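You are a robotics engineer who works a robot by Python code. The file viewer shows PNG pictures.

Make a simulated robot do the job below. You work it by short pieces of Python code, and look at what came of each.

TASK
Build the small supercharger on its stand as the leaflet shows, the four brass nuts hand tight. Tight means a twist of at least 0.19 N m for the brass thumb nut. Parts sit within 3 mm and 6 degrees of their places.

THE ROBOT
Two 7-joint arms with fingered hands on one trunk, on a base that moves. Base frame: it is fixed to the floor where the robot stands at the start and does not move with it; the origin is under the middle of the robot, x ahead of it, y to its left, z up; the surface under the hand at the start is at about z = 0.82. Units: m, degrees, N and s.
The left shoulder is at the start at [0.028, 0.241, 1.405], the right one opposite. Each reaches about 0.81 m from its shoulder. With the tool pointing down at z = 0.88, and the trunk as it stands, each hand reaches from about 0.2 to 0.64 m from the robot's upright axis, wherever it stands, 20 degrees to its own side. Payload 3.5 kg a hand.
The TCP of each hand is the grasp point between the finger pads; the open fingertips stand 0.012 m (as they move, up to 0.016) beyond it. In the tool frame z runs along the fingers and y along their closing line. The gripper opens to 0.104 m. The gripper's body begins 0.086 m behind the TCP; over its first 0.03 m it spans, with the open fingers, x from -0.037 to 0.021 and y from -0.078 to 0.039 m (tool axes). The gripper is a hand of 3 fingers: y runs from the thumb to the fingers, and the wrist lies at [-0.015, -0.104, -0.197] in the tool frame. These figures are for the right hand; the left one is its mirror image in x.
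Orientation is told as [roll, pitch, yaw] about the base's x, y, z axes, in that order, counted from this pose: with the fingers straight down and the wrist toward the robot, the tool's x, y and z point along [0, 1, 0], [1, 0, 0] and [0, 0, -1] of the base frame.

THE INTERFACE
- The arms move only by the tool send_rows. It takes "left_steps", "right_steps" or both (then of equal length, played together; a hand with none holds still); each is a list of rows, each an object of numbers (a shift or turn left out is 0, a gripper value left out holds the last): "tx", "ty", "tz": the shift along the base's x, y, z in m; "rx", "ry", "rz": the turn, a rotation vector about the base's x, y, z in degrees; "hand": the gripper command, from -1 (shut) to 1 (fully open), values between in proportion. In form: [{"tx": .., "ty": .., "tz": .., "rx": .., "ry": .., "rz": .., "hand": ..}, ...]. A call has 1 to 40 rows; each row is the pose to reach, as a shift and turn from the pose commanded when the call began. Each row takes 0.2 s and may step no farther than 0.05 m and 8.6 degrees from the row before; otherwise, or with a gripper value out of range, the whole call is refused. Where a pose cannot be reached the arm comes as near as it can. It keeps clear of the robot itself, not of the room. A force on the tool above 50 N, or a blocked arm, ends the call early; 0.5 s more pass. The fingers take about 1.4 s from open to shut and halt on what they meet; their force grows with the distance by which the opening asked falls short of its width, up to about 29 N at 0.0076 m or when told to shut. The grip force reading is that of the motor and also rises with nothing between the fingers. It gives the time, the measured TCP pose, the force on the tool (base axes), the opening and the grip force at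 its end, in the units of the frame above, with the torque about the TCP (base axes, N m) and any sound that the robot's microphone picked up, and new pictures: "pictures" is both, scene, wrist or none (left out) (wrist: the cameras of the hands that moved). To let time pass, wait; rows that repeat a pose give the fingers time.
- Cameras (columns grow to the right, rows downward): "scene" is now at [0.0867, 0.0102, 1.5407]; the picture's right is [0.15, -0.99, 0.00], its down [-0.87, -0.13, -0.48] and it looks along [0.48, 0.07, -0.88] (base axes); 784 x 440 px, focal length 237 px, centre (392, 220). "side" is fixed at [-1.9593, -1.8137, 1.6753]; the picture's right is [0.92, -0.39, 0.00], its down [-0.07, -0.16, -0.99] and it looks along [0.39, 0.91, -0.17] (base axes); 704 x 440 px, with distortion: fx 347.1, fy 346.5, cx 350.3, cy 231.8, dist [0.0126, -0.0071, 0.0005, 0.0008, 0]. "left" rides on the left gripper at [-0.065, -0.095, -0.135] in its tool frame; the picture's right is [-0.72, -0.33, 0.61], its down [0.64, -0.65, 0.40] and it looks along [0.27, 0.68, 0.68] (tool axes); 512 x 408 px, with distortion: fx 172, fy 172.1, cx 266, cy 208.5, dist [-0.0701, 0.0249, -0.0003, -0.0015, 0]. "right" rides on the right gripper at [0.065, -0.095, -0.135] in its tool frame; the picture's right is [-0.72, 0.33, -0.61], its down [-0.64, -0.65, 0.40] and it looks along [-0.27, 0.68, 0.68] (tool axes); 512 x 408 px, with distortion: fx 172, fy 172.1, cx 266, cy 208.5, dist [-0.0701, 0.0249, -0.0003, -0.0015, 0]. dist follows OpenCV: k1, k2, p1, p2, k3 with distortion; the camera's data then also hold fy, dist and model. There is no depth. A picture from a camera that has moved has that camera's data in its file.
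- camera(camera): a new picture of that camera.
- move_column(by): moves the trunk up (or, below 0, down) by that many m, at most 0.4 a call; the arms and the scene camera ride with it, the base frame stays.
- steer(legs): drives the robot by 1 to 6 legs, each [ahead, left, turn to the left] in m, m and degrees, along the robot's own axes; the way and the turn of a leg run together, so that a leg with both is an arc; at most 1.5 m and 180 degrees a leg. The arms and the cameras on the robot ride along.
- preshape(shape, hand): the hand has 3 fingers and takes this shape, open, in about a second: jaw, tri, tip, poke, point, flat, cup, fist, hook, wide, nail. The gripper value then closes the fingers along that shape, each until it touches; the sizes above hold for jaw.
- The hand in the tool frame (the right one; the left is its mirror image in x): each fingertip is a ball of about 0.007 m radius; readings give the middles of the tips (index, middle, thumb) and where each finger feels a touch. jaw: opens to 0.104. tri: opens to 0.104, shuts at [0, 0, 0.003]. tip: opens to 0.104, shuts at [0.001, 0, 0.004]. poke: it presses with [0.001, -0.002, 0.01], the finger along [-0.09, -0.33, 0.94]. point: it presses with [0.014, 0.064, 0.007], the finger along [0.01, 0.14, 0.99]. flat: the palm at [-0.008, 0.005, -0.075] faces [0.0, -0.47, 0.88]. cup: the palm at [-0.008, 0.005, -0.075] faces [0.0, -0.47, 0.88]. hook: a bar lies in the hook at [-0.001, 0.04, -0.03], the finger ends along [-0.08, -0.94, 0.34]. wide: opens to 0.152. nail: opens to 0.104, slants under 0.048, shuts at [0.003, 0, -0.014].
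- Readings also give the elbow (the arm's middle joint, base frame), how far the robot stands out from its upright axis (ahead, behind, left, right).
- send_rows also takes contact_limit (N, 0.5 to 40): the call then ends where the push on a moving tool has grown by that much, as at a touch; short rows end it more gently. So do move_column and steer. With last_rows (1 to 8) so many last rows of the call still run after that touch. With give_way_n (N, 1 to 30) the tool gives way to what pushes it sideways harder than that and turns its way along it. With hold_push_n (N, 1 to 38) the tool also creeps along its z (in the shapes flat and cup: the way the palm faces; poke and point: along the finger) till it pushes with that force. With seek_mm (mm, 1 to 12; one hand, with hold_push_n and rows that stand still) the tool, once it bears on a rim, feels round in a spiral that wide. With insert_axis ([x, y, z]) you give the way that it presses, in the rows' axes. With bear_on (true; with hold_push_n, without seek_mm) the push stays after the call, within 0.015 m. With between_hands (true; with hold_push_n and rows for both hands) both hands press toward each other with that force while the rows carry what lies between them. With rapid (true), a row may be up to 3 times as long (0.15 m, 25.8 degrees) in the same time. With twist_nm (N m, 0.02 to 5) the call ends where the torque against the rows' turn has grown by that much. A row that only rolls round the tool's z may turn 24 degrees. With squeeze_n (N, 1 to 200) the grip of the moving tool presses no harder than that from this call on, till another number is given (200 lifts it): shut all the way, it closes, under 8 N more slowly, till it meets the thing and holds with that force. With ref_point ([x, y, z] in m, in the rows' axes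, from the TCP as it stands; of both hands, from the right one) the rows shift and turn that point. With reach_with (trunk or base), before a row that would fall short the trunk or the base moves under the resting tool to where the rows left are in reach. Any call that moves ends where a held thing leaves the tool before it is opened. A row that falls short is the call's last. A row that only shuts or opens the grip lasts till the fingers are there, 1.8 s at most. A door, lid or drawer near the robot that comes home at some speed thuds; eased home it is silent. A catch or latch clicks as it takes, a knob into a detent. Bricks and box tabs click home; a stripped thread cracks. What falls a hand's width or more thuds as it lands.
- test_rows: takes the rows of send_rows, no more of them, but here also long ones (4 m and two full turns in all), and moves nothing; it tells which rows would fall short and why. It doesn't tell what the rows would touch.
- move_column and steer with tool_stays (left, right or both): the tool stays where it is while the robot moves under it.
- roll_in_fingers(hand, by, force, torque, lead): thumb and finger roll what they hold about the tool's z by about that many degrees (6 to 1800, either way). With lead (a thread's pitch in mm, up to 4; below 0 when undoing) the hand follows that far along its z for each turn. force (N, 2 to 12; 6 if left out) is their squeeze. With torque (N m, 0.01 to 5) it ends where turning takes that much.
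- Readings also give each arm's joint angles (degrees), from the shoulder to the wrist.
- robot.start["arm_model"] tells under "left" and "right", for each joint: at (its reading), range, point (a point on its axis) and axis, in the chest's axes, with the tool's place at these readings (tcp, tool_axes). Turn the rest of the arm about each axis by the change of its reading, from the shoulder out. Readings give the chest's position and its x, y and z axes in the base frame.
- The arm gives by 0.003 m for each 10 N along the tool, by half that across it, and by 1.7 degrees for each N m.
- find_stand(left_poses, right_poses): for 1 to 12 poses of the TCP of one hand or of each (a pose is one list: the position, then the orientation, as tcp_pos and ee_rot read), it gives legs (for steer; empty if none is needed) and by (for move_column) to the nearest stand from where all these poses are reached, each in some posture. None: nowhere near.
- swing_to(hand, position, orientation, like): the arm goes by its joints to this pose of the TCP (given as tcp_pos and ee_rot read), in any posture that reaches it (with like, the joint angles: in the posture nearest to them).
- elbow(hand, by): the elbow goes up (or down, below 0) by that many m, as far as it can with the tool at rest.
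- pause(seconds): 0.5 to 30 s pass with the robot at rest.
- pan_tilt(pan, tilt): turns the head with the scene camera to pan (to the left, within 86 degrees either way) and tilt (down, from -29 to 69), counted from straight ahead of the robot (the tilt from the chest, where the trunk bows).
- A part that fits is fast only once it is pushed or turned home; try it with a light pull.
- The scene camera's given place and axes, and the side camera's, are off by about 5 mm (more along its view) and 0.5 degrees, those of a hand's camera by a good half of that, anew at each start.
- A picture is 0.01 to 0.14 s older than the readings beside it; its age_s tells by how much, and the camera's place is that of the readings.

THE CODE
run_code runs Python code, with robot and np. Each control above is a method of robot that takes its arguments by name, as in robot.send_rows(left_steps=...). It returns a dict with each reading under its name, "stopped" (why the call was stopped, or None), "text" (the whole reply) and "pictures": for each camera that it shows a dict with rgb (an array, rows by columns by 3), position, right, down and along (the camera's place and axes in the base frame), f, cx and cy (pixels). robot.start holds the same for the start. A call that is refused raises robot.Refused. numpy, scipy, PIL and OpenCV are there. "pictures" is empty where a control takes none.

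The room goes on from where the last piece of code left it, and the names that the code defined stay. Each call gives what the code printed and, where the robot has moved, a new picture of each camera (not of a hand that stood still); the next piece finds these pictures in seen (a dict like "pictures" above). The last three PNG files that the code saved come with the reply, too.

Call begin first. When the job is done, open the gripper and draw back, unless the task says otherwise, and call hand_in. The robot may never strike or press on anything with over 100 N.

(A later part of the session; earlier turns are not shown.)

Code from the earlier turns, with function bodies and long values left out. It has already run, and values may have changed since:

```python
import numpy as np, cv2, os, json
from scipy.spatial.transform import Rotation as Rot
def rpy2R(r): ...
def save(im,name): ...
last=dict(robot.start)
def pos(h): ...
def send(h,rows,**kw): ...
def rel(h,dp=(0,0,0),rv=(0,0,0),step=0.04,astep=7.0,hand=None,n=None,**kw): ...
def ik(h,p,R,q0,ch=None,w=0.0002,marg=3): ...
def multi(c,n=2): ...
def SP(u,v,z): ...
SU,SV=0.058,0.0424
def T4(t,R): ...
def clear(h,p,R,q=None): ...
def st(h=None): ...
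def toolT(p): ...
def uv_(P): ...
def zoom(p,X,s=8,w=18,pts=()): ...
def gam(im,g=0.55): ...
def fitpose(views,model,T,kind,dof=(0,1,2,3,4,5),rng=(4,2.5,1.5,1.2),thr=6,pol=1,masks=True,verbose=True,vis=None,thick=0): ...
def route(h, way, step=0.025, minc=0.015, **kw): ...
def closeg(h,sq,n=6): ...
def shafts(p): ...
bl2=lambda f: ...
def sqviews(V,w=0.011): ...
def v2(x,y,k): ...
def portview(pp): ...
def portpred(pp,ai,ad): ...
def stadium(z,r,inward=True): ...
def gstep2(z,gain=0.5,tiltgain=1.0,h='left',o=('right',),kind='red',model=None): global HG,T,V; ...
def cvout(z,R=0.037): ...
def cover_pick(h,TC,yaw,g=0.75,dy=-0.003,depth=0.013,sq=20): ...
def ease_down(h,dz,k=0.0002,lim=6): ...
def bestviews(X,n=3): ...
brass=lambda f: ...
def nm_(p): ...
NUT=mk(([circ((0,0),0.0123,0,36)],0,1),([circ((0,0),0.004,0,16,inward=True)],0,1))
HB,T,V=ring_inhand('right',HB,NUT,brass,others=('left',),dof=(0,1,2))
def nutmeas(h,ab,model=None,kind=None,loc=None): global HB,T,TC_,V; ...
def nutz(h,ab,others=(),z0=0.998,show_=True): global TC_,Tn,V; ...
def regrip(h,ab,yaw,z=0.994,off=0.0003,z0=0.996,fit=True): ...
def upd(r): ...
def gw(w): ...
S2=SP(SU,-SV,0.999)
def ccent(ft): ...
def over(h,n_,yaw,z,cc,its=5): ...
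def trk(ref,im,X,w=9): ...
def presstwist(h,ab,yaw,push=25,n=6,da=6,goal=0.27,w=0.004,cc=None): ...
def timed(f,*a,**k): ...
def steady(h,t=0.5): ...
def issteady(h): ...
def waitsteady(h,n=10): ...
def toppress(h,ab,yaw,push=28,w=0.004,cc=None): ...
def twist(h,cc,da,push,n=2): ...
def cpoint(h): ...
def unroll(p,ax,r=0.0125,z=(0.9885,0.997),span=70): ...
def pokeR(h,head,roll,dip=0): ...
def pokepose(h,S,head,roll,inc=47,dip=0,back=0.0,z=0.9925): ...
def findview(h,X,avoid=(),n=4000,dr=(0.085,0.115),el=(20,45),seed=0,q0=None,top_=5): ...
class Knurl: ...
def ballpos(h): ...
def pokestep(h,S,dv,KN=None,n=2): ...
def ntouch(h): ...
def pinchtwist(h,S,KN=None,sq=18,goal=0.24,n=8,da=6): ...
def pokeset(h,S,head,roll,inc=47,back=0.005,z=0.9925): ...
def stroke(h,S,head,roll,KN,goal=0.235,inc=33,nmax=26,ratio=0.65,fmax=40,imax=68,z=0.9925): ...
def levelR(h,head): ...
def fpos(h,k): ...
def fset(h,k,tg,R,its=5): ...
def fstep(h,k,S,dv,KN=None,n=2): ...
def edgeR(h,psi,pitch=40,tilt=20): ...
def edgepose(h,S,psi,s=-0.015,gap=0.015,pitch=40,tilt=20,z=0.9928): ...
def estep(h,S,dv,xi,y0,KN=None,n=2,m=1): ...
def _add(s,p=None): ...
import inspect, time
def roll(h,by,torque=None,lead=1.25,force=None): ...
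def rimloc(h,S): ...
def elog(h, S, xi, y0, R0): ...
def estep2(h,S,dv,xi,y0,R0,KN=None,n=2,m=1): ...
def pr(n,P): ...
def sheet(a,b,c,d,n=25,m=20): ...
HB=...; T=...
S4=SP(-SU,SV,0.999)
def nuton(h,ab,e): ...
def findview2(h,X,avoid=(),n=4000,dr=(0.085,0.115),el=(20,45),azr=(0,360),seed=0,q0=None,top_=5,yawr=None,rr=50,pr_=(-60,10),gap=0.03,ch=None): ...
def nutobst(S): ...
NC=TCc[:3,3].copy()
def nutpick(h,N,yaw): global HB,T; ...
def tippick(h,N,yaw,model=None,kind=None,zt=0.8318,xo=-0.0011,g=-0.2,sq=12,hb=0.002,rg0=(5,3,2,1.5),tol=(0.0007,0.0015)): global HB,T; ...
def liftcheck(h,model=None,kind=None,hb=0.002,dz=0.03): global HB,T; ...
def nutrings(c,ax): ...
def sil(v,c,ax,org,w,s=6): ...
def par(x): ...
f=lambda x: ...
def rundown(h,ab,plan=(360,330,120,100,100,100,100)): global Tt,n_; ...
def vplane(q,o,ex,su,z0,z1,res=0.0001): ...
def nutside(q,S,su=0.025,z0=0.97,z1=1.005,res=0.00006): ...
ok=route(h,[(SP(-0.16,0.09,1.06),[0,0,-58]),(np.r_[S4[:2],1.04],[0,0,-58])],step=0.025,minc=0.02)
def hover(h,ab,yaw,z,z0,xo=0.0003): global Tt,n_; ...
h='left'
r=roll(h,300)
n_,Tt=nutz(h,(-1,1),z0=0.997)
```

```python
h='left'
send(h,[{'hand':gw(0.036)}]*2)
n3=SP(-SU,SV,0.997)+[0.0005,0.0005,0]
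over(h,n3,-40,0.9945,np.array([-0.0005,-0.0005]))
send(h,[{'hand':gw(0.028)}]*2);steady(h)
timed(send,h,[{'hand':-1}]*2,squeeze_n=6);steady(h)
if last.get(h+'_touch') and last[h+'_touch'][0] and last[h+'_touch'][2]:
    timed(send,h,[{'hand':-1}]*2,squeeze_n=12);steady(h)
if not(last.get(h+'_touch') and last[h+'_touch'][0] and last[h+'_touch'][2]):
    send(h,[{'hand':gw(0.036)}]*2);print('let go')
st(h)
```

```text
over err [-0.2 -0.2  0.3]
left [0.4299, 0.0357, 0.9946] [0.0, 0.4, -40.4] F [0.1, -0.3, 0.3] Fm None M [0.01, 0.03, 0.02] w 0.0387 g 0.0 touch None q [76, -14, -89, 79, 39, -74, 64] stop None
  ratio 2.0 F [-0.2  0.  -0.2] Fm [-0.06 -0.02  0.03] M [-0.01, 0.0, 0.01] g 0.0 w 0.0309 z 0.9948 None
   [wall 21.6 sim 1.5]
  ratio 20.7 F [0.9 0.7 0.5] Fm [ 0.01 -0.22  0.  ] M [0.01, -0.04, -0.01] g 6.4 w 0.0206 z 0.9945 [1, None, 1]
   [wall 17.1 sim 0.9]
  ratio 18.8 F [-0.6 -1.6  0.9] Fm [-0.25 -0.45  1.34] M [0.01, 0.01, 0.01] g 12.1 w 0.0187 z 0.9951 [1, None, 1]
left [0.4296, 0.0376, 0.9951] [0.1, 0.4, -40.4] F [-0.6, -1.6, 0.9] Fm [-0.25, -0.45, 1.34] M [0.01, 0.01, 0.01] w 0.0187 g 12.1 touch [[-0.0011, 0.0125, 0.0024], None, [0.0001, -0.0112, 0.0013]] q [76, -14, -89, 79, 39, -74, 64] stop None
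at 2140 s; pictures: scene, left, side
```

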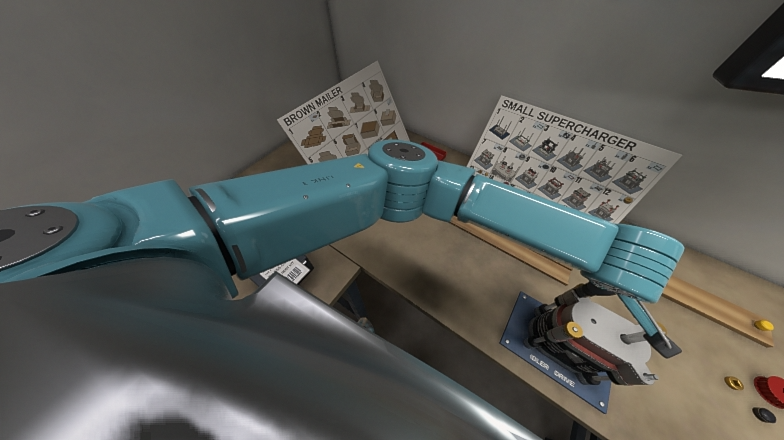

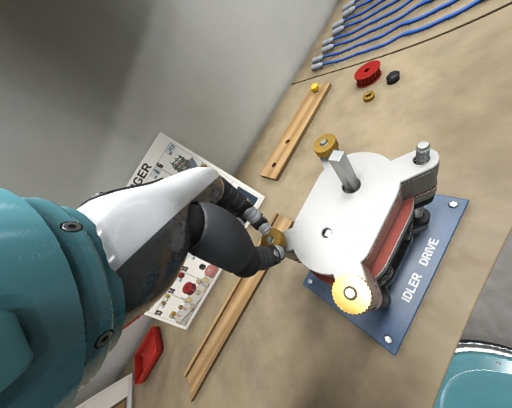

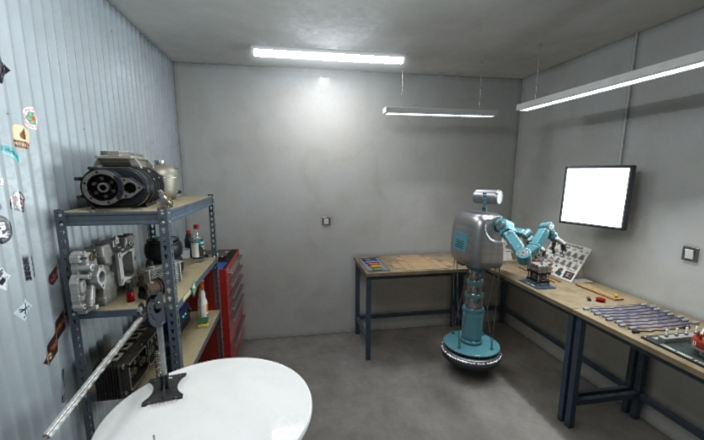

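```python
def held(h): t=last.get(h+'_touch');return bool(t and t[0] and t[2])
def twist(h,deg,n=3,still=2,**kw):
    t0=time.time();s0=last['time']
    send(h,[{'rz':-deg*(i+1)/n} for i in range(n)]+[{'rz':-deg}]*still,**kw)
    print('yaw %.1f'%last[h+'_ee_rot'][2],'M',last[h+'_moment'],'F',last[h+'_wrist_force'],'Fm',last.get(h+'_mean force'),'g',last[h+'_finger_force'],'w',last[h+'_width'],'z',pos(h)[2],'touch',last.get(h+'_touch'),'ratio %.0f'%((time.time()-t0)/(last['time']-s0)))
h='left'
for i in range(3):
    twist(h,15,n=2,still=0)
    if last[h+'_width']<0.016 or last['stopped'] or abs(last[h+'_moment'][2])>0.22 or last[h+'_wrist_force'][2]>8: break
send(h,[{'hand':gw(0.036)}]*2);st(h)
```

```text
yaw -55.0 M [0.0, 0.01, 0.07] F [0.3, 1.3, 1.9] Fm None g 12.1 w 0.0184 z 0.9949 touch [[-0.0009, 0.0117, 0.0035], None, [-0.0037, -0.0112, 0.0018]] ratio 15
yaw -69.9 M [0.0, -0.04, 0.12] F [-0.6, 0.0, -0.5] Fm None g 12.1 w 0.0182 z 0.9956 touch [[-0.0011, 0.0119, 0.003], None, [-0.002, -0.0115, 0.0013]] ratio 19
yaw -85.3 M [0.01, 0.05, 0.04] F [-0.7, -1.1, 0.8] Fm None g 12.1 w 0.017 z 0.9967 touch [[-0.0002, 0.0114, 0.0036], None, [0.0024, -0.0108, 0.0017]] ratio 22
left [0.4301, 0.0357, 0.9949] [0.0, 0.2, -85.3] F [0.3, 0.2, -0.3] Fm [0.46, -0.5, 0.49] M [-0.01, 0.03, 0.0] w 0.0381 g 0.0 touch None q [77, -9, -86, 71, 70, -54, 2] stop None
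at 2145 s; pictures: scene, left, side
```

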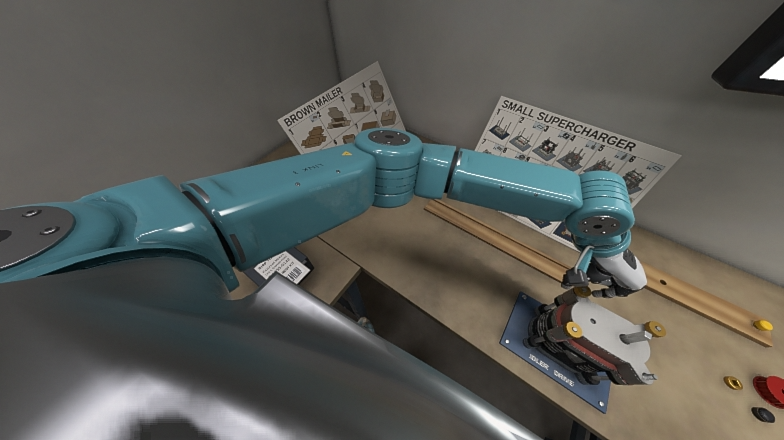

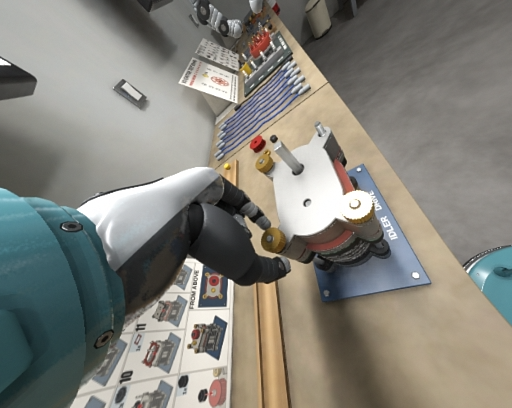

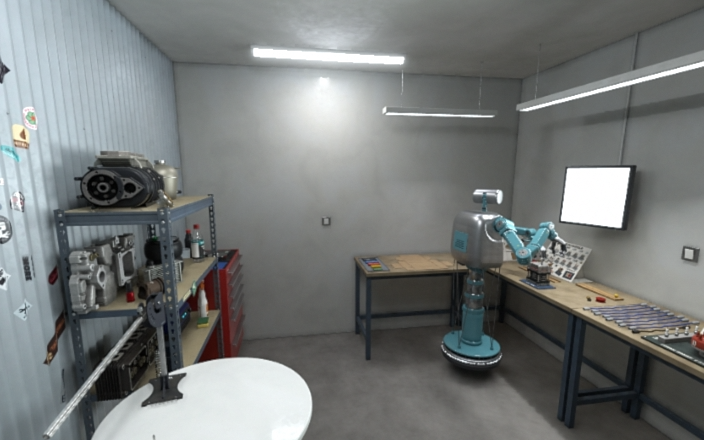

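```python
def pinchstroke(h,n3,y0_,sq,nst=3,deg=15,z=0.9942,goal=0.235):
    rel(h,rv=[0,0,y0_-last[h+'_ee_rot'][2]],astep=8)
    over(h,n3,y0_,z,np.array([-0.0005*(1 if h=='left' else -1),-0.0005]))
    send(h,[{'hand':gw(0.028)}]*2)
    send(h,[{'hand':-1}]*2,squeeze_n=7);st(h)
    if last[h+'_finger_force']<4: send(h,[{'hand':-1}]*2);st(h)
    send(h,[{'hand':-1}],squeeze_n=sq);st(h)
    for i in range(nst):
        if last[h+'_width']<0.014 or last['stopped'] or last[h+'_moment'][2]>goal or last[h+'_wrist_force'][2]>10: break
        twist(h,deg,n=2,still=0)
    send(h,[{'hand':gw(0.036)}]*2);st(h)
pinchstroke('left',n3,-40,18)
```

```text
over err [ 0.5 -0.   0.3]
left [0.4285, 0.0359, 0.995] [0.0, 0.0, -39.9] F [-0.5, -0.3, -0.2] Fm None M [-0.01, -0.02, 0.03] w 0.0383 g 0.0 touch None q [76, -14, -90, 79, 39, -73, 65] stop None
left [0.4287, 0.0359, 0.995] [0.3, 0.2, -40.2] F [0.2, 0.6, 1.0] Fm [0.02, -0.07, 0.12] M [0.0, 0.01, -0.01] w 0.0169 g 7.0 touch [[-0.0013, 0.0104, 0.0043], None, [0.0002, -0.0127, 0.0029]] q [77, -14, -90, 79, 40, -73, 65] stop None
left [0.4313, 0.0352, 0.9936] [0.4, 0.2, -40.1] F [1.3, 3.7, 1.1] Fm [0.46, 0.53, 0.09] M [-0.04, -0.01, 0.13] w 0.0169 g 17.9 touch [[-0.0051, 0.0115, 0.0047], None, [-0.0012, -0.0129, 0.0039]] q [77, -14, -90, 79, 40, -73, 65] stop None
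yaw -55.1 M [0.06, 0.01, 0.1] F [2.7, 1.8, 1.5] Fm None g 18.3 w 0.0125 z 0.9954 touch [[-0.0106, 0.009, 0.0039], None, [-0.0002, -0.0122, 0.0024]] ratio 31
left [0.4275, 0.0338, 0.9939] [0.0, 0.2, -55.4] F [-0.7, 0.3, 1.2] Fm [-7.36, -1.28, -0.25] M [0.02, -0.03, -0.02] w 0.0393 g 0.0 touch None q [77, -11, -90, 80, 46, -64, 48] stop None
at 2154 s; pictures: scene, left, side
```

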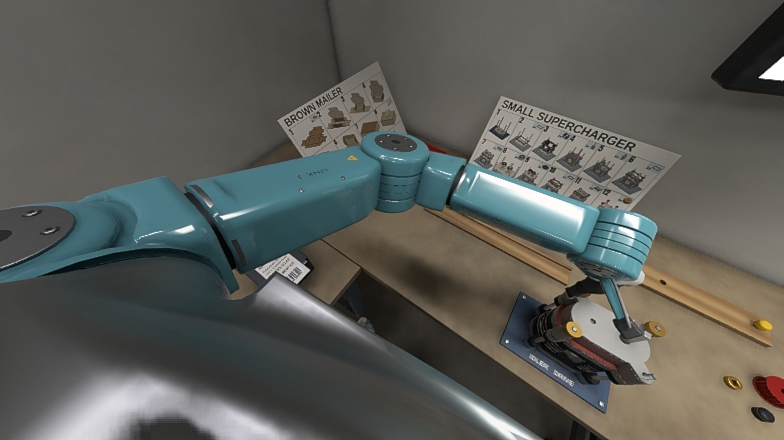

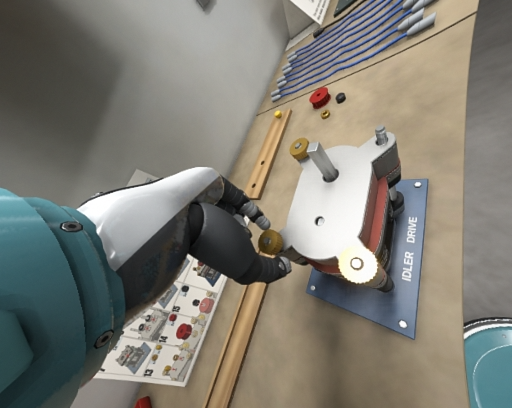

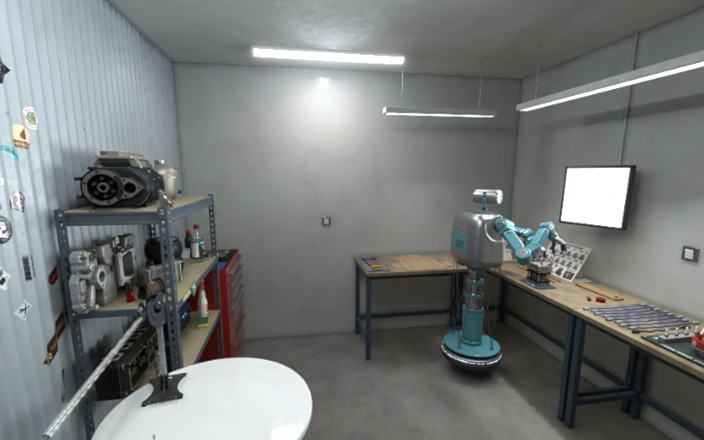

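```python
h='left'
send(h,[{'hand':-0.2,'tz':0.004},{'hand':-0.2,'tz':0.015},{'hand':-0.2,'tz':0.035},{'hand':-0.2,'tz':0.055}])
ok=route(h,[(SP(-0.18,0.06,1.04),[0,0,-48]),(SP(-0.36,0.07,0.97),[0,0,-25]),(SP(-0.60,-0.03,0.96),[0,0,15]),(SP(-0.73,-0.11,0.95),[0,0,35]),(SP(-0.90,-0.12,0.90),[0,0,42])],step=0.04);st(h)
if ok: print(tippick(h,NC,42,zt=0.8325,xo=-0.0007))
```

```text
worst (0.057, 'nuts', 0, array([0.442, 0.062, 1.047]))
goto err [-0.0009 -0.004   0.001 ] [-0.3  0.  -0.1]
goto err [ 0.0037  0.0026 -0.0018] [ 0.5  0.3 -0.2]
goto err [-0.0036  0.0012 -0.0009] [-0.1 -0.3 -0.2]
goto err [0.0021 0.     0.0034] [ 0.2  0.  -0. ]
left [0.4658, 0.8934, 0.9009] [0.3, 0.1, 41.9] F [-0.3, -1.2, 0.1] Fm None M [0.0, 0.03, 0.0] w 0.0414 g 0.0 touch None q [53, 95, -90, 94, 38, -34, 89] stop None
worst (0.04, 'mailer', 9, array([0.538, 0.938, 0.872]))
pos [0.5387 0.9393 0.835 ] yaw 90.00 tilt(x,y) 0.00 0.00 uv [-964.   -59.2] n [28] mad 0.17 sd [0.07 0.11]
in hand [-2.2 -1.6  0.1] dz -2.6 [-0.4, -0.5, -0.7]
in hand [-1.   0.2 -2.1] dz -0.4 [-0.7, -0.3, -1.0]
left [0.5383, 0.9391, 0.8331] [0.3, 0.3, 42.4] F [-0.5, 0.8, 0.7] Fm [-0.04, 0.04, 0.3] M [0.01, 0.02, 0.02] w 0.0202 g 11.3 touch [[-0.0007, 0.0117, 0.0035], None, [0.0013, -0.0107, 0.0026]] q [55, 72, -95, 54, 62, -21, 65] stop None
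[[-0.0003, 0.0165, 0.003], [0.0072, -0.0035, -0.0541], [-0.0002, -0.016, 0.0029]]
left [0.5391, 0.9389, 0.8623] [0.3, 0.2, 42.4] F [-0.1, 0.2, 0.1] Fm None M [-0.01, -0.01, 0.01] w 0.0202 g 12.2 touch [[-0.0008, 0.0113, 0.0032], None, [0.0012, -0.0108, 0.0026]] q [58, 77, -93, 60, 61, -26, 64] stop None
pos [0.5382 0.9375 0.8644] yaw 90.00 tilt(x,y) 0.00 0.00 uv [-962.2  -59.2] n [7] mad 0.21 sd [0.29 0.32]
[-0.4853 -1.4552 -1.9966]
True
at 2171 s; pictures: scene, left, side, a.png
```

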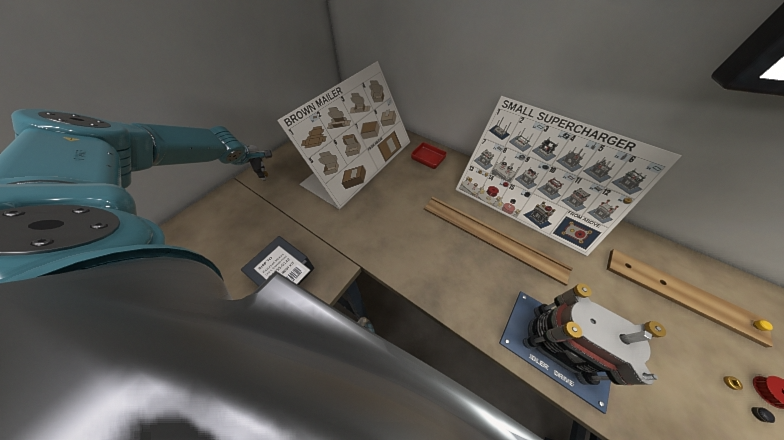

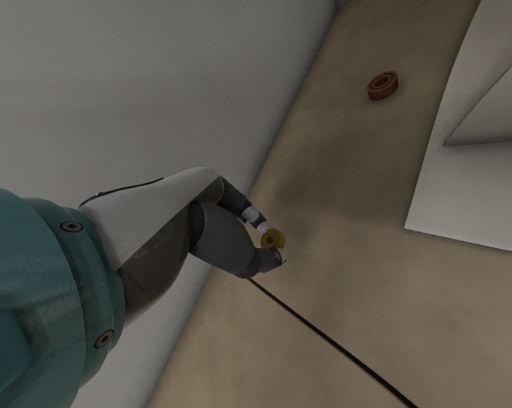

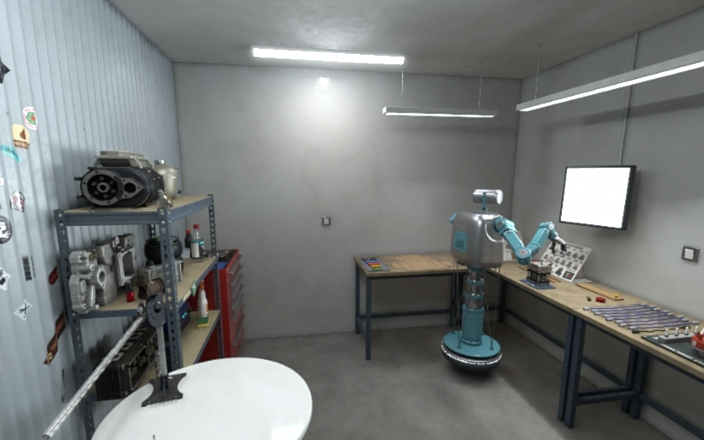

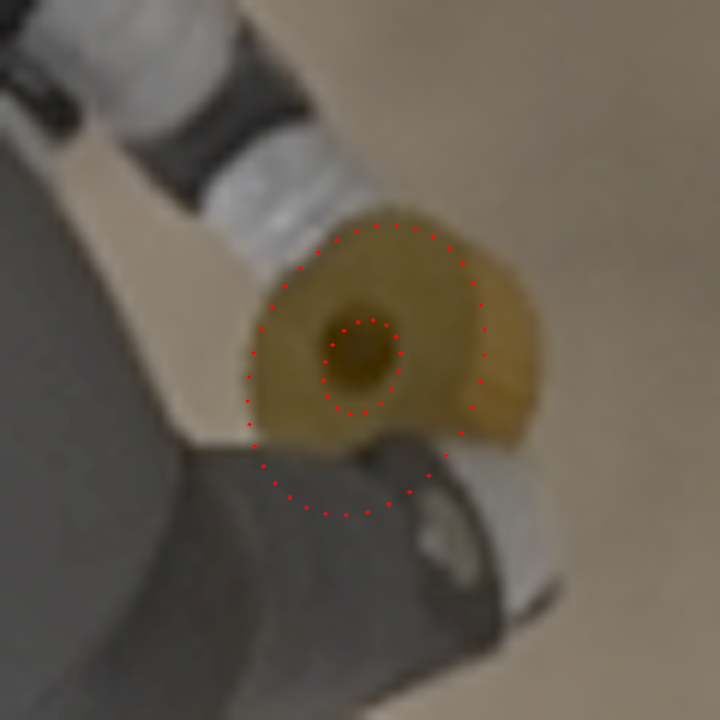

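```python
h='left';HB[:3,3]=[0,0.0003,-0.0018]
ok=route(h,[(SP(-0.90,-0.095,0.865),[0,0,38]),(SP(-0.72,-0.085,0.865),[0,0,25]),(SP(-0.58,-0.03,0.865),[0,0,10]),(SP(-0.42,0.05,0.87),[0,0,-12])],step=0.022);st(h)
if ok:
    r=upd(robot.steer(legs=[[0,0,-24]]));print(r['stopped'],last['robot x, y, heading']);st();print(uv_(pos('left')),uv_(pos('right')))
    for yaw in(-45,-60,-75):
        qq,e=ik(h,np.r_[S2[:2],1.0],[0,0,yaw],[60,5,-70,80,20,-70,50]);print(yaw,qq.round(),round(e,4),clear(h,np.r_[S2[:2],0.995],[0,0,yaw],qq))
```

```text
worst (0.02, 'mailer', 2, array([0.461, 0.678, 0.865]))
left [0.5176, 0.3853, 0.8703] [-0.1, -0.2, -12.3] F [0.3, 0.0, -0.3] Fm None M [-0.01, 0.01, -0.03] w 0.0202 g 11.7 touch [[0.0001, 0.0124, 0.0032], None, [0.0009, -0.011, 0.0034]] q [63, 42, -96, 110, 20, -65, 83] stop None
None [0.0489, 0.2969, -32.1]
left [0.5135, 0.1819, 0.8697] [-0.2, -0.2, -36.7] F [0.2, -0.2, -0.4] Fm None M [0.0, -0.01, 0.01] w 0.0202 g 11.3 touch [[-0.0001, 0.0122, 0.0032], None, [0.0006, -0.011, 0.0037]] q [63, 42, -95, 110, 20, -65, 83] stop None
right [0.0751, -0.2598, 1.1033] [-0.1, 0.0, -46.4] F [-0.1, -0.1, 1.3] Fm None M [0.0, 0.01, -0.02] w 0.022 g 0.1 touch None q [-16, 52, 51, 138, 59, -99, 25] stop None
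[-0.2213  0.0912  0.8697] [ 0.3097 -0.2334  1.1033]
-45 [ 63. -11. -77.  87.  21. -95.  71.] 0.0 {'studs': (0.01, 0), 'leaf': (0.344, 2), 'drive': (0.033, 2), 'wall': (0.474, 2), 'mailer': (0.461, 16), 'stack': (0.019, 0), 'box': (0.373, 16), 'nuts': (0.043, 2)}
-60 [ 63.  -7. -76.  90.  26. -86.  58.] 0.0 {'studs': (0.01, 0), 'leaf': (0.35, 2), 'drive': (0.041, 0), 'wall': (0.479, 2), 'mailer': (0.443, 16), 'stack': (0.019, 0), 'box': (0.363, 16), 'nuts': (0.048, 0)}
-75 [ 66.  -3. -78.  91.  36. -76.  45.] 0.0 {'studs': (0.01, 0), 'leaf': (0.357, 0), 'drive': (0.039, 1), 'wall': (0.486, 2), 'mailer': (0.434, 16), 'stack': (0.019, 0), 'box': (0.366, 16), 'nuts': (0.052, 0)}
at 2181 s; pictures: scene, right, left, side
```

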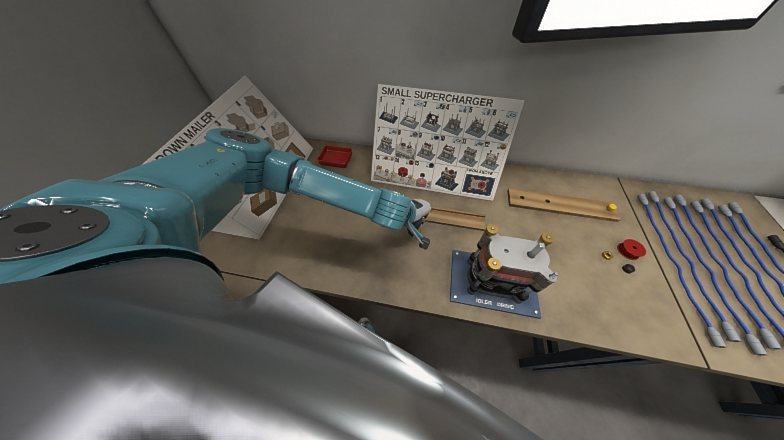

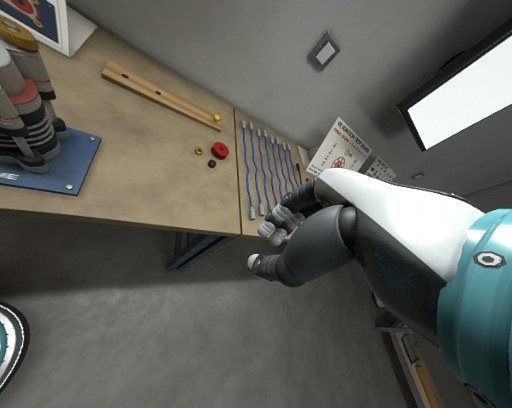

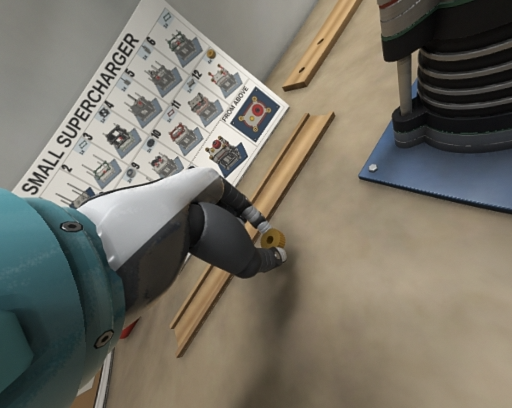

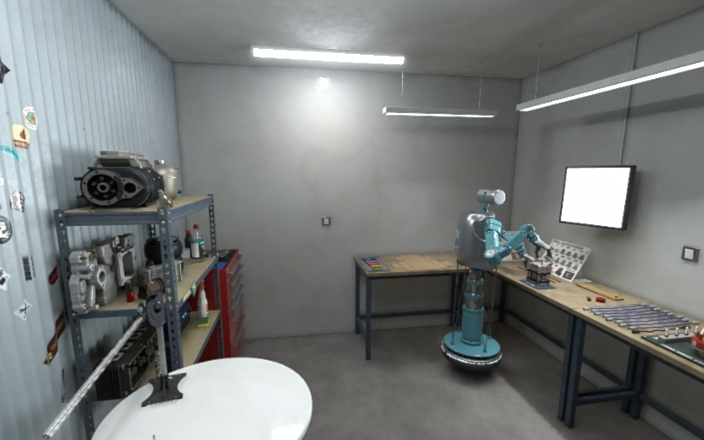

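```python
h='left'
ok=route(h,[(SP(-0.19,0.02,1.03),[0,0,-50]),(SP(-0.06,-0.045,1.05),[0,0,-58]),(np.r_[S2[:2],1.048],[0,0,-60])],step=0.02);st(h)
if ok:
    e=nutmeas(h,(1,-1))
    save(gam(zoom(V[0],T[:3,3],s=12,w=35,pts=NUT[0]+T[:3,3]),0.7),'a.png')
```

```text
worst (0.038, 'drive', 0, array([ 0.327, -0.021,  1.049]))
goto err [-0.0006 -0.0017  0.0025] [ 0.1 -0.  -0.1]
left [0.3176, -0.0596, 1.049] [0.0, 0.0, -59.6] F [0.1, -0.4, -1.2] Fm None M [0.02, 0.0, 0.02] w 0.0202 g 11.8 touch [[-0.0005, 0.0115, 0.003], None, [-0.0006, -0.0108, 0.0033]] q [83, -5, -87, 93, 45, -82, 71] stop None
pos [ 0.3744 -0.0123  0.982 ] yaw -13.20 tilt(x,y) 0.00 0.00 uv [-0.2  0.6] n [85] mad 0.37 sd [0.15 0.15 0.17]
in hand [-0.8  0.4 -1.8] err [2.3 1.3] top z 1.0506 [0.1, -0.4, -1.2]
at 2187 s; pictures: scene, left, side, a.png
```

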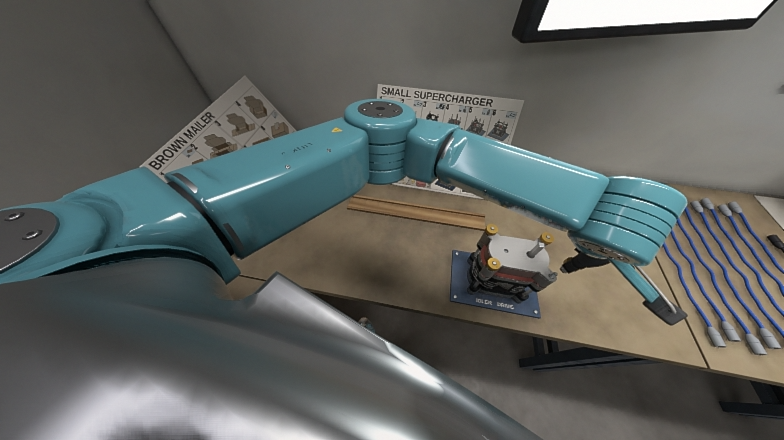

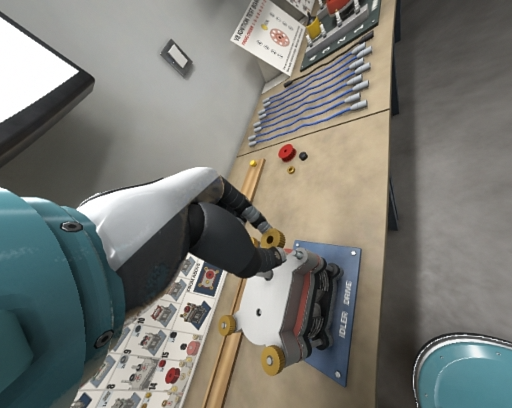

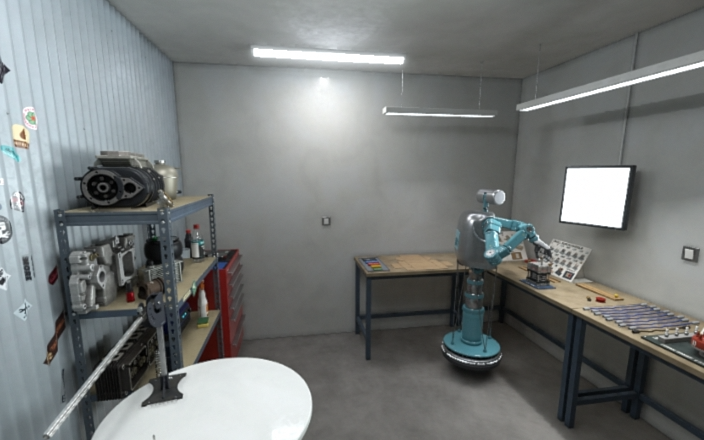

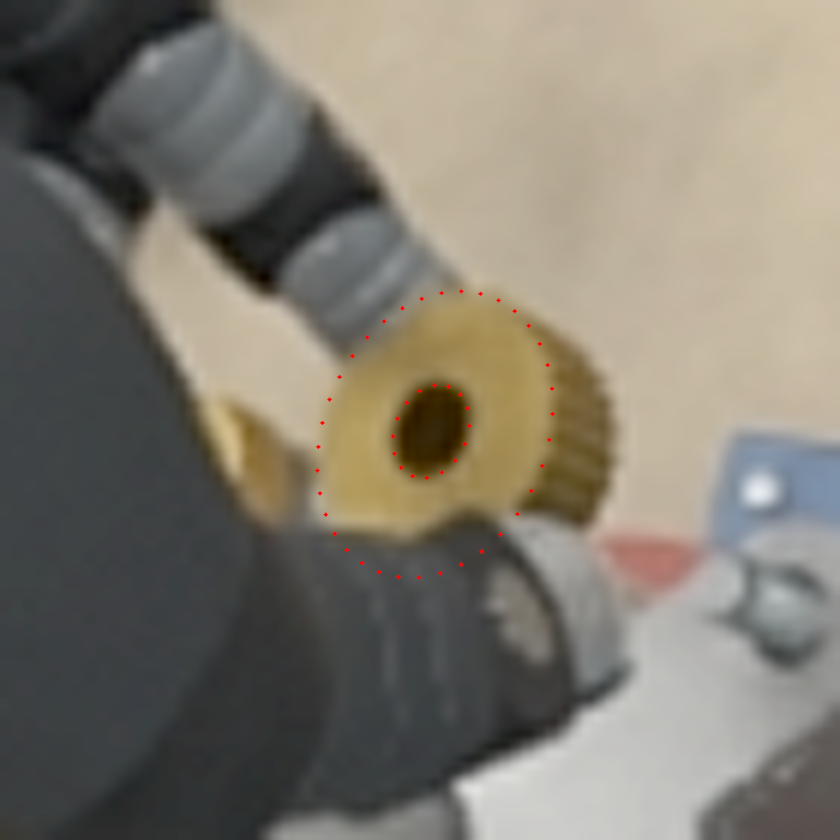

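```python
e=nuton('left',(1,-1),e)
```

```text
pos [ 0.374  -0.0124  0.982 ] yaw -14.48 tilt(x,y) 0.00 0.00 uv [0.  0.3] n [60] mad 0.28 sd [0.12 0.11 0.16]
in hand [-0.9  0.5 -1.8] err [-2.6  2.3] top z 1.0196 [0.0, 0.1, -0.8]
pos [ 0.3731 -0.0127  0.982 ] yaw -14.14 tilt(x,y) 0.00 0.00 uv [ 0.5 -0.6] n [57] mad 0.37 sd [0.2  0.14 0.23]
in hand [-0.9  0.5 -1.8] err [-0.3  0.5] top z 1.0193 [0.8, -0.3, -0.9]
pos [ 0.3746 -0.012   0.982 ] yaw -13.32 tilt(x,y) 0.00 0.00 uv [-0.5  0.8] n [63] mad 0.33 sd [0.17 0.15 0.2 ]
in hand [-0.9  0.5 -1.8] err [ 2.5 -0.3] top z 1.0203 [0.5, 0.5, -0.2]
pos [ 0.3738 -0.0124  0.982 ] yaw -13.34 tilt(x,y) 0.00 0.00 uv [0.1 0.1] n [62] mad 0.26 sd [0.1  0.12 0.17]
in hand [-0.9  0.5 -1.8] err [-0.4 -0.6] top z 1.0189 [-0.7, -1.0, -0.2]
pos [ 0.3748 -0.0126  0.982 ] yaw -13.80 tilt(x,y) 0.00 0.00 uv [-0.   1.1] n [62] mad 0.39 sd [0.19 0.16 0.27]
in hand [-0.8  0.4 -1.8] err [0.9 0.3] top z 1.02 [-0.1, 0.7, 0.2]
at 2191 s; pictures: scene, left, side
```

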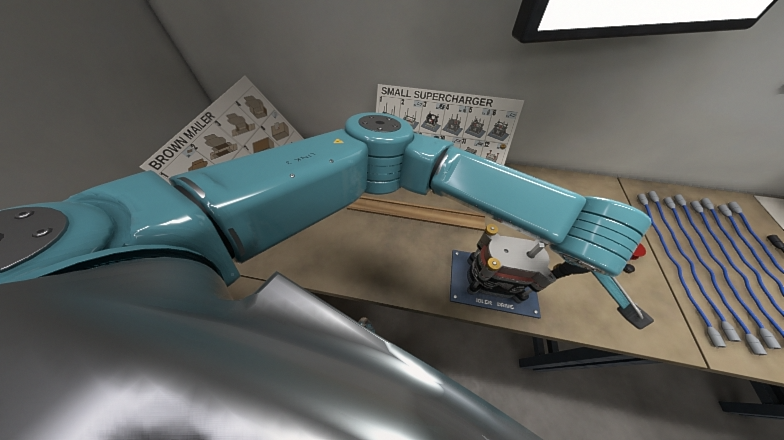

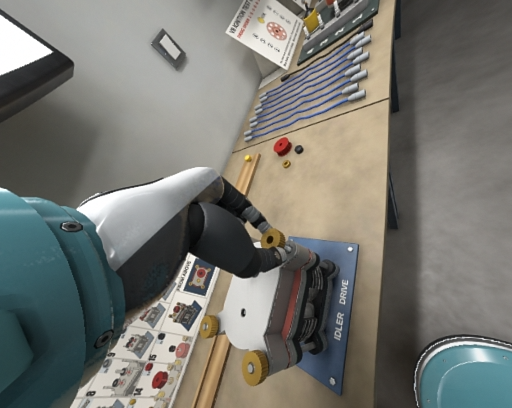

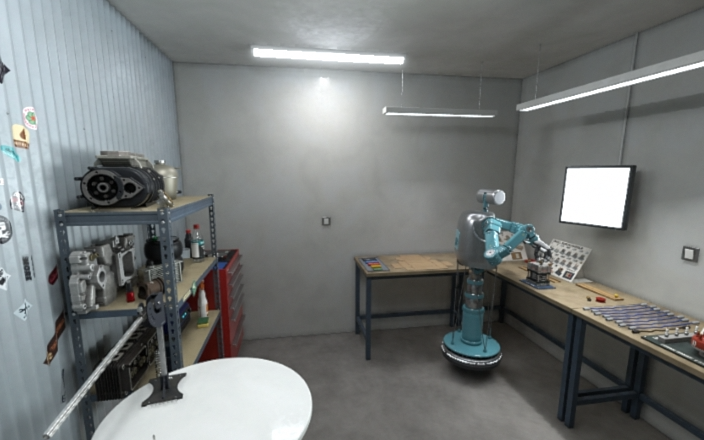

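```python
h='left';es=[nutmeas(h,(1,-1)) for i in range(3)];e=np.mean(es,0);print(e*1000)
if np.linalg.norm(e)>0.0007: rel(h,np.r_[e*0.6,0]);e=nutmeas(h,(1,-1))
rel(h,[0,0,1.009-T[2,3]],step=0.0015,contact_limit=2.5);st(h);e=nutmeas(h,(1,-1))
if not last['stopped']:
    rel(h,[0,0,0.9995-T[2,3]],step=0.0015,contact_limit=3);st(h);e=nutmeas(h,(1,-1))
save(gam(zoom(V[0],T[:3,3],s=12,w=35,pts=NUT[0]+T[:3,3]),0.7),'a.png')
```

```text
pos [ 0.3747 -0.012   0.982 ] yaw -13.72 tilt(x,y) 0.00 0.00 uv [-0.5  0.8] n [62] mad 0.36 sd [0.16 0.18 0.29]
in hand [-0.9  0.4 -1.8] err [0.  1.1] top z 1.0197 [-0.6, -0.7, -1.2]
pos [ 0.3746 -0.012   0.982 ] yaw -13.67 tilt(x,y) 0.00 0.00 uv [-0.6  0.8] n [65] mad 0.28 sd [0.11 0.11 0.17]
in hand [-0.9  0.4 -1.8] err [0.  1.1] top z 1.0197 [-0.6, -0.7, -1.2]
pos [ 0.3746 -0.0119  0.982 ] yaw -13.77 tilt(x,y) 0.00 0.00 uv [-0.6  0.8] n [60] mad 0.29 sd [0.12 0.13 0.2 ]
in hand [-0.8  0.5 -1.8] err [-0.1  1.2] top z 1.0197 [-0.6, -0.7, -1.2]
[-0.026   1.1083]
pos [ 0.3736 -0.0122  0.982 ] yaw -13.56 tilt(x,y) 0.00 0.00 uv [-0.1 -0.1] n [59] mad 0.25 sd [0.11 0.13 0.23]
in hand [-0.8  0.5 -1.8] err [-0.2  0.3] top z 1.0193 [0.0, 0.3, -0.3]
left [0.3203, -0.0566, 1.0073] [0.0, -0.1, -59.7] F [-0.5, -0.3, -0.1] Fm None M [0.04, -0.01, 0.02] w 0.0202 g 11.6 touch [[-0.0001, 0.0122, 0.0033], None, [0.001, -0.0108, 0.0025]] q [80, -5, -91, 92, 40, -78, 72] stop None
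pos [ 0.3737 -0.0126  0.982 ] yaw -13.07 tilt(x,y) 0.00 0.00 uv [0.3 0. ] n [55] mad 0.25 sd [0.1  0.1  0.16]
in hand [-0.7  0.7 -1.8] err [-0.5 -1.2] top z 1.008 [-0.5, -0.3, -0.1]
>>  | stopped in row 6 (left hand): the force on the tool changed by as much as was asked; the commanded pose now lies on the row's line, as far along as the tool got
STOPPED: stopped in row 6 (left hand): the force on the tool changed by as much as was asked; the commanded pose now lies on the row's line, as far along as the tool got
left [0.32, -0.0575, 1.0001] [0.0, -0.1, -59.7] F [0.3, 0.6, 1.5] Fm None M [-0.01, -0.02, -0.01] w 0.0202 g 11.7 touch [[-0.001, 0.0123, 0.0037], None, [-0.0002, -0.011, 0.0027]] q [79, -5, -92, 91, 40, -77, 72] stop stopped in row 6 (left hand): the force on the tool changed by as much as was asked; the commanded pose now lies on the row's line, as far along as the tool got
pos [ 0.3724 -0.0129  0.982 ] yaw -14.42 tilt(x,y) 0.00 0.00 uv [ 0.9 -1.1] n [56] mad 0.28 sd [0.13 0.11 0.15]
in hand [-1.1  0.3 -1.8] err [-1.9  0.6] top z 1.0008 [0.3, 0.6, 1.5]
at 2195 s; pictures: scene, left, side, a.png
```

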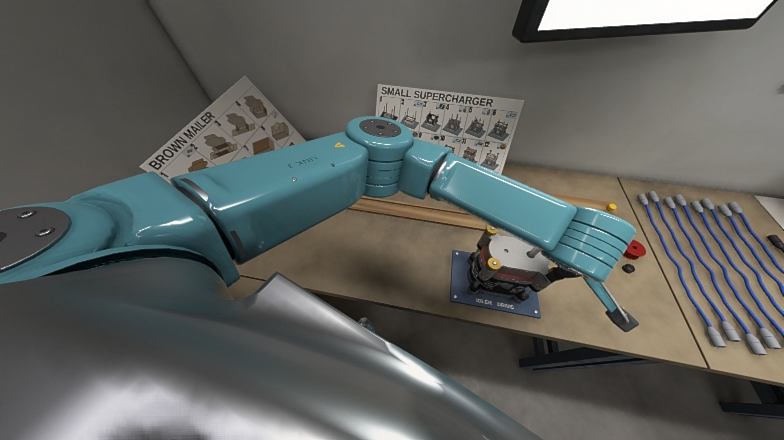

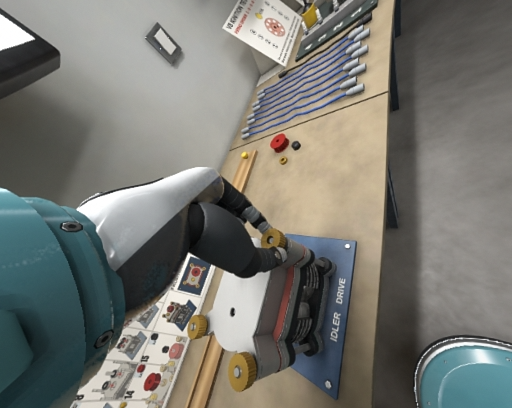

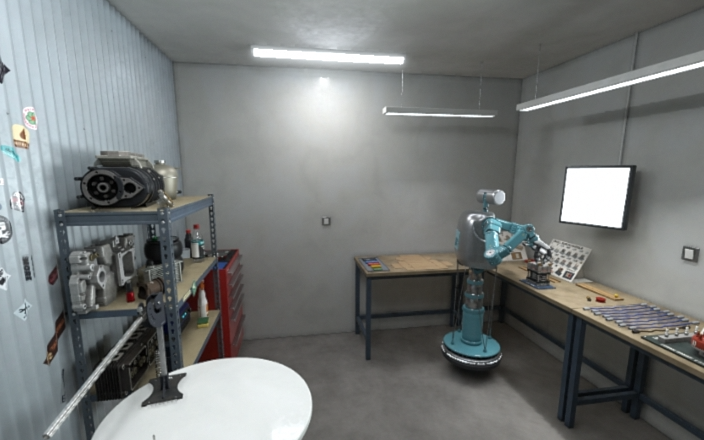

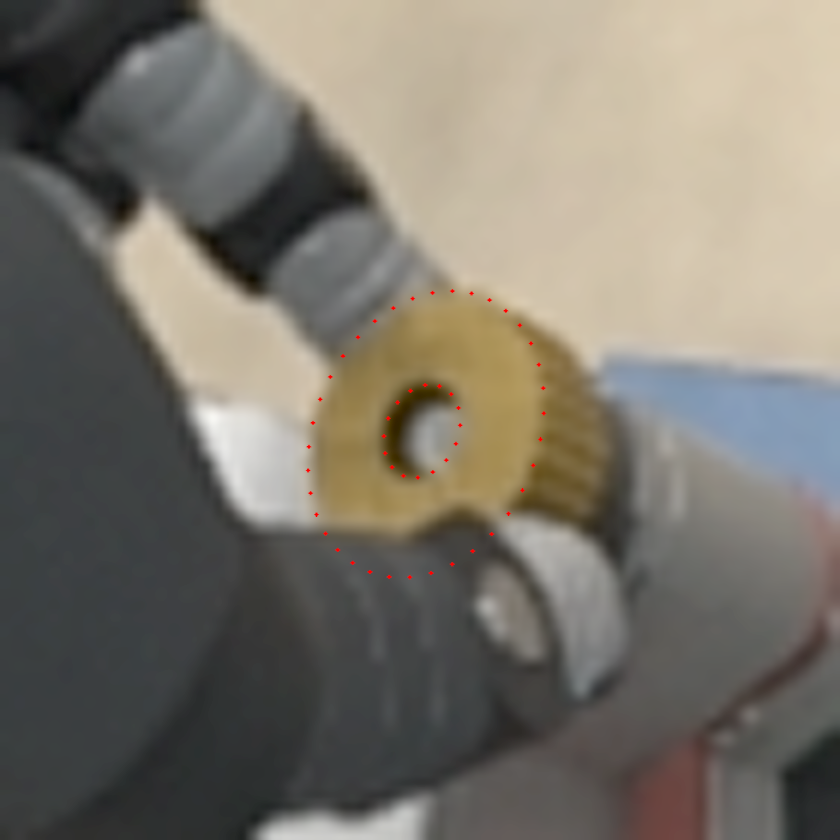

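```python
h='left'
def nutxy(h,z,near):
    p=multi(h,2);q=nm_(p);Tt=toolT(p);t=fitpose([q],NUT,T4(np.r_[near[:2],z],np.eye(3)),brass,dof=(0,1),rng=(2.5,1.5,1.2),verbose=False,thr=4)
    print('axis in hand',((np.linalg.inv(Tt)@t)[:3,3]*1000).round(1),'tool z %.4f'%Tt[2,3]);save(gam(zoom(q,t[:3,3],s=12,w=28,pts=NUT[0]+t[:3,3]),0.7),'a.png');return t[:3,3],Tt
rel(h,[0,0,-0.0005])
r=roll(h,660);n_,Tt=nutxy(h,0.9992,S2)
d=n_-Tt[:3,3]-Tt[:3,:3]@np.array([-0.0004,0,-0.0015])
if np.linalg.norm(d)>0.001: rel(h,d*0.6)
r=roll(h,330); n_,Tt=nutxy(h,0.998,S2)
```

```text
>>  | fingers rolled: 659.0 | strokes: 20
[wall 129 sim 39.9]
left [0.32, -0.058, 0.9974] [0.0, -0.1, -59.7] F [-1.1, -0.1, -0.5] Fm None M [0.01, 0.02, 0.0] w 0.0293 g 0.0 touch None q [79, -5, -92, 91, 40, -77, 72] stop None
axis in hand [-1.5  0.6 -2.4] tool z 0.9968
>>  | fingers rolled: 327.0 | strokes: 10
[wall 115 sim 22.6]
left [0.3198, -0.057, 0.9965] [0.0, -0.1, -59.7] F [-0.5, 0.8, 0.6] Fm [0.5, -0.27, 0.24] M [0.01, -0.02, 0.03] w 0.0324 g 0.0 touch None q [78, -5, -92, 91, 39, -77, 72] stop None
axis in hand [-1.   0.5 -1.9] tool z 0.9961
at 2259 s; pictures: scene, left, side, a.png
```

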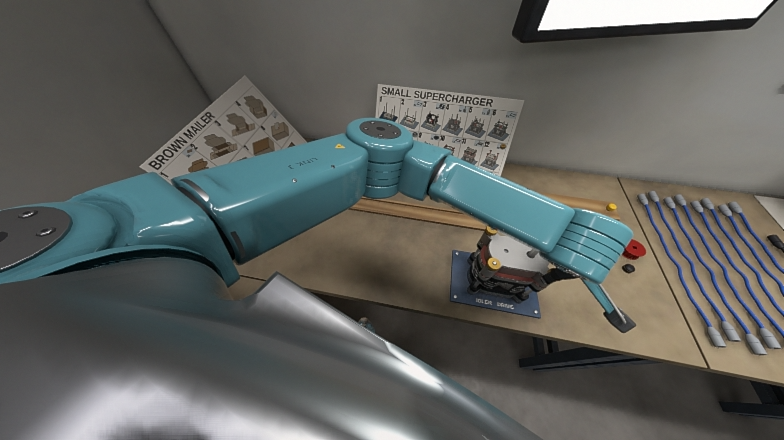

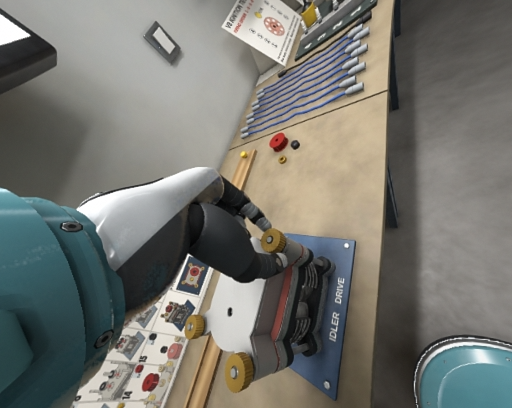

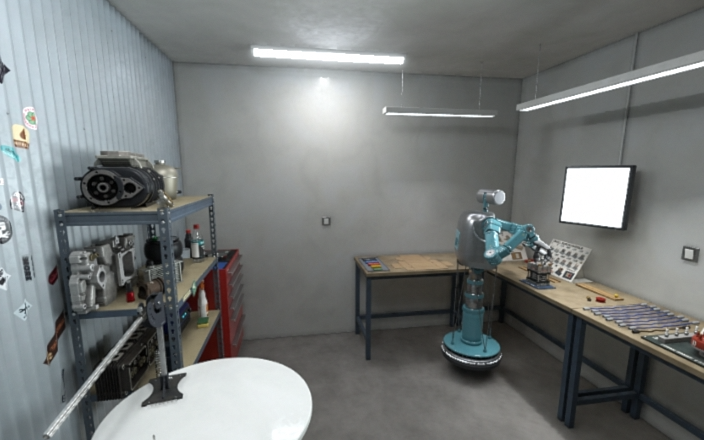

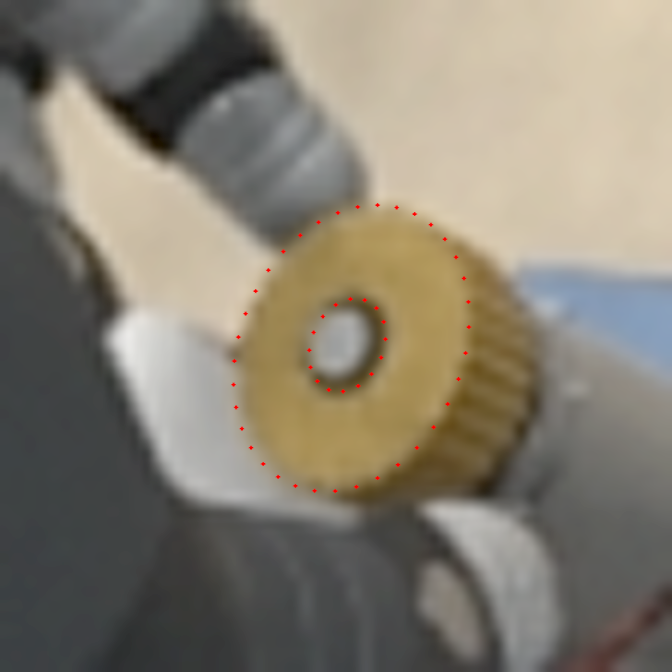

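```python
h='left'
r=roll(h,300); n_,Tt=nutxy(h,0.9972,S2)
send(h,[{'hand':gw(0.036)}]*2)
```

```text
>>  | fingers rolled: 299.0 | strokes: 9
[wall 298 sim 20.9]
left [0.3197, -0.0572, 0.9962] [0.0, -0.1, -59.7] F [0.1, -0.2, 1.0] Fm [0.83, -0.4, 0.24] M [-0.02, -0.03, 0.02] w 0.0289 g 0.1 touch None q [78, -5, -92, 91, 39, -77, 72] stop None
axis in hand [-0.8  0.6 -1.4] tool z 0.9958
at 2281 s; pictures: scene, side, a.png
```

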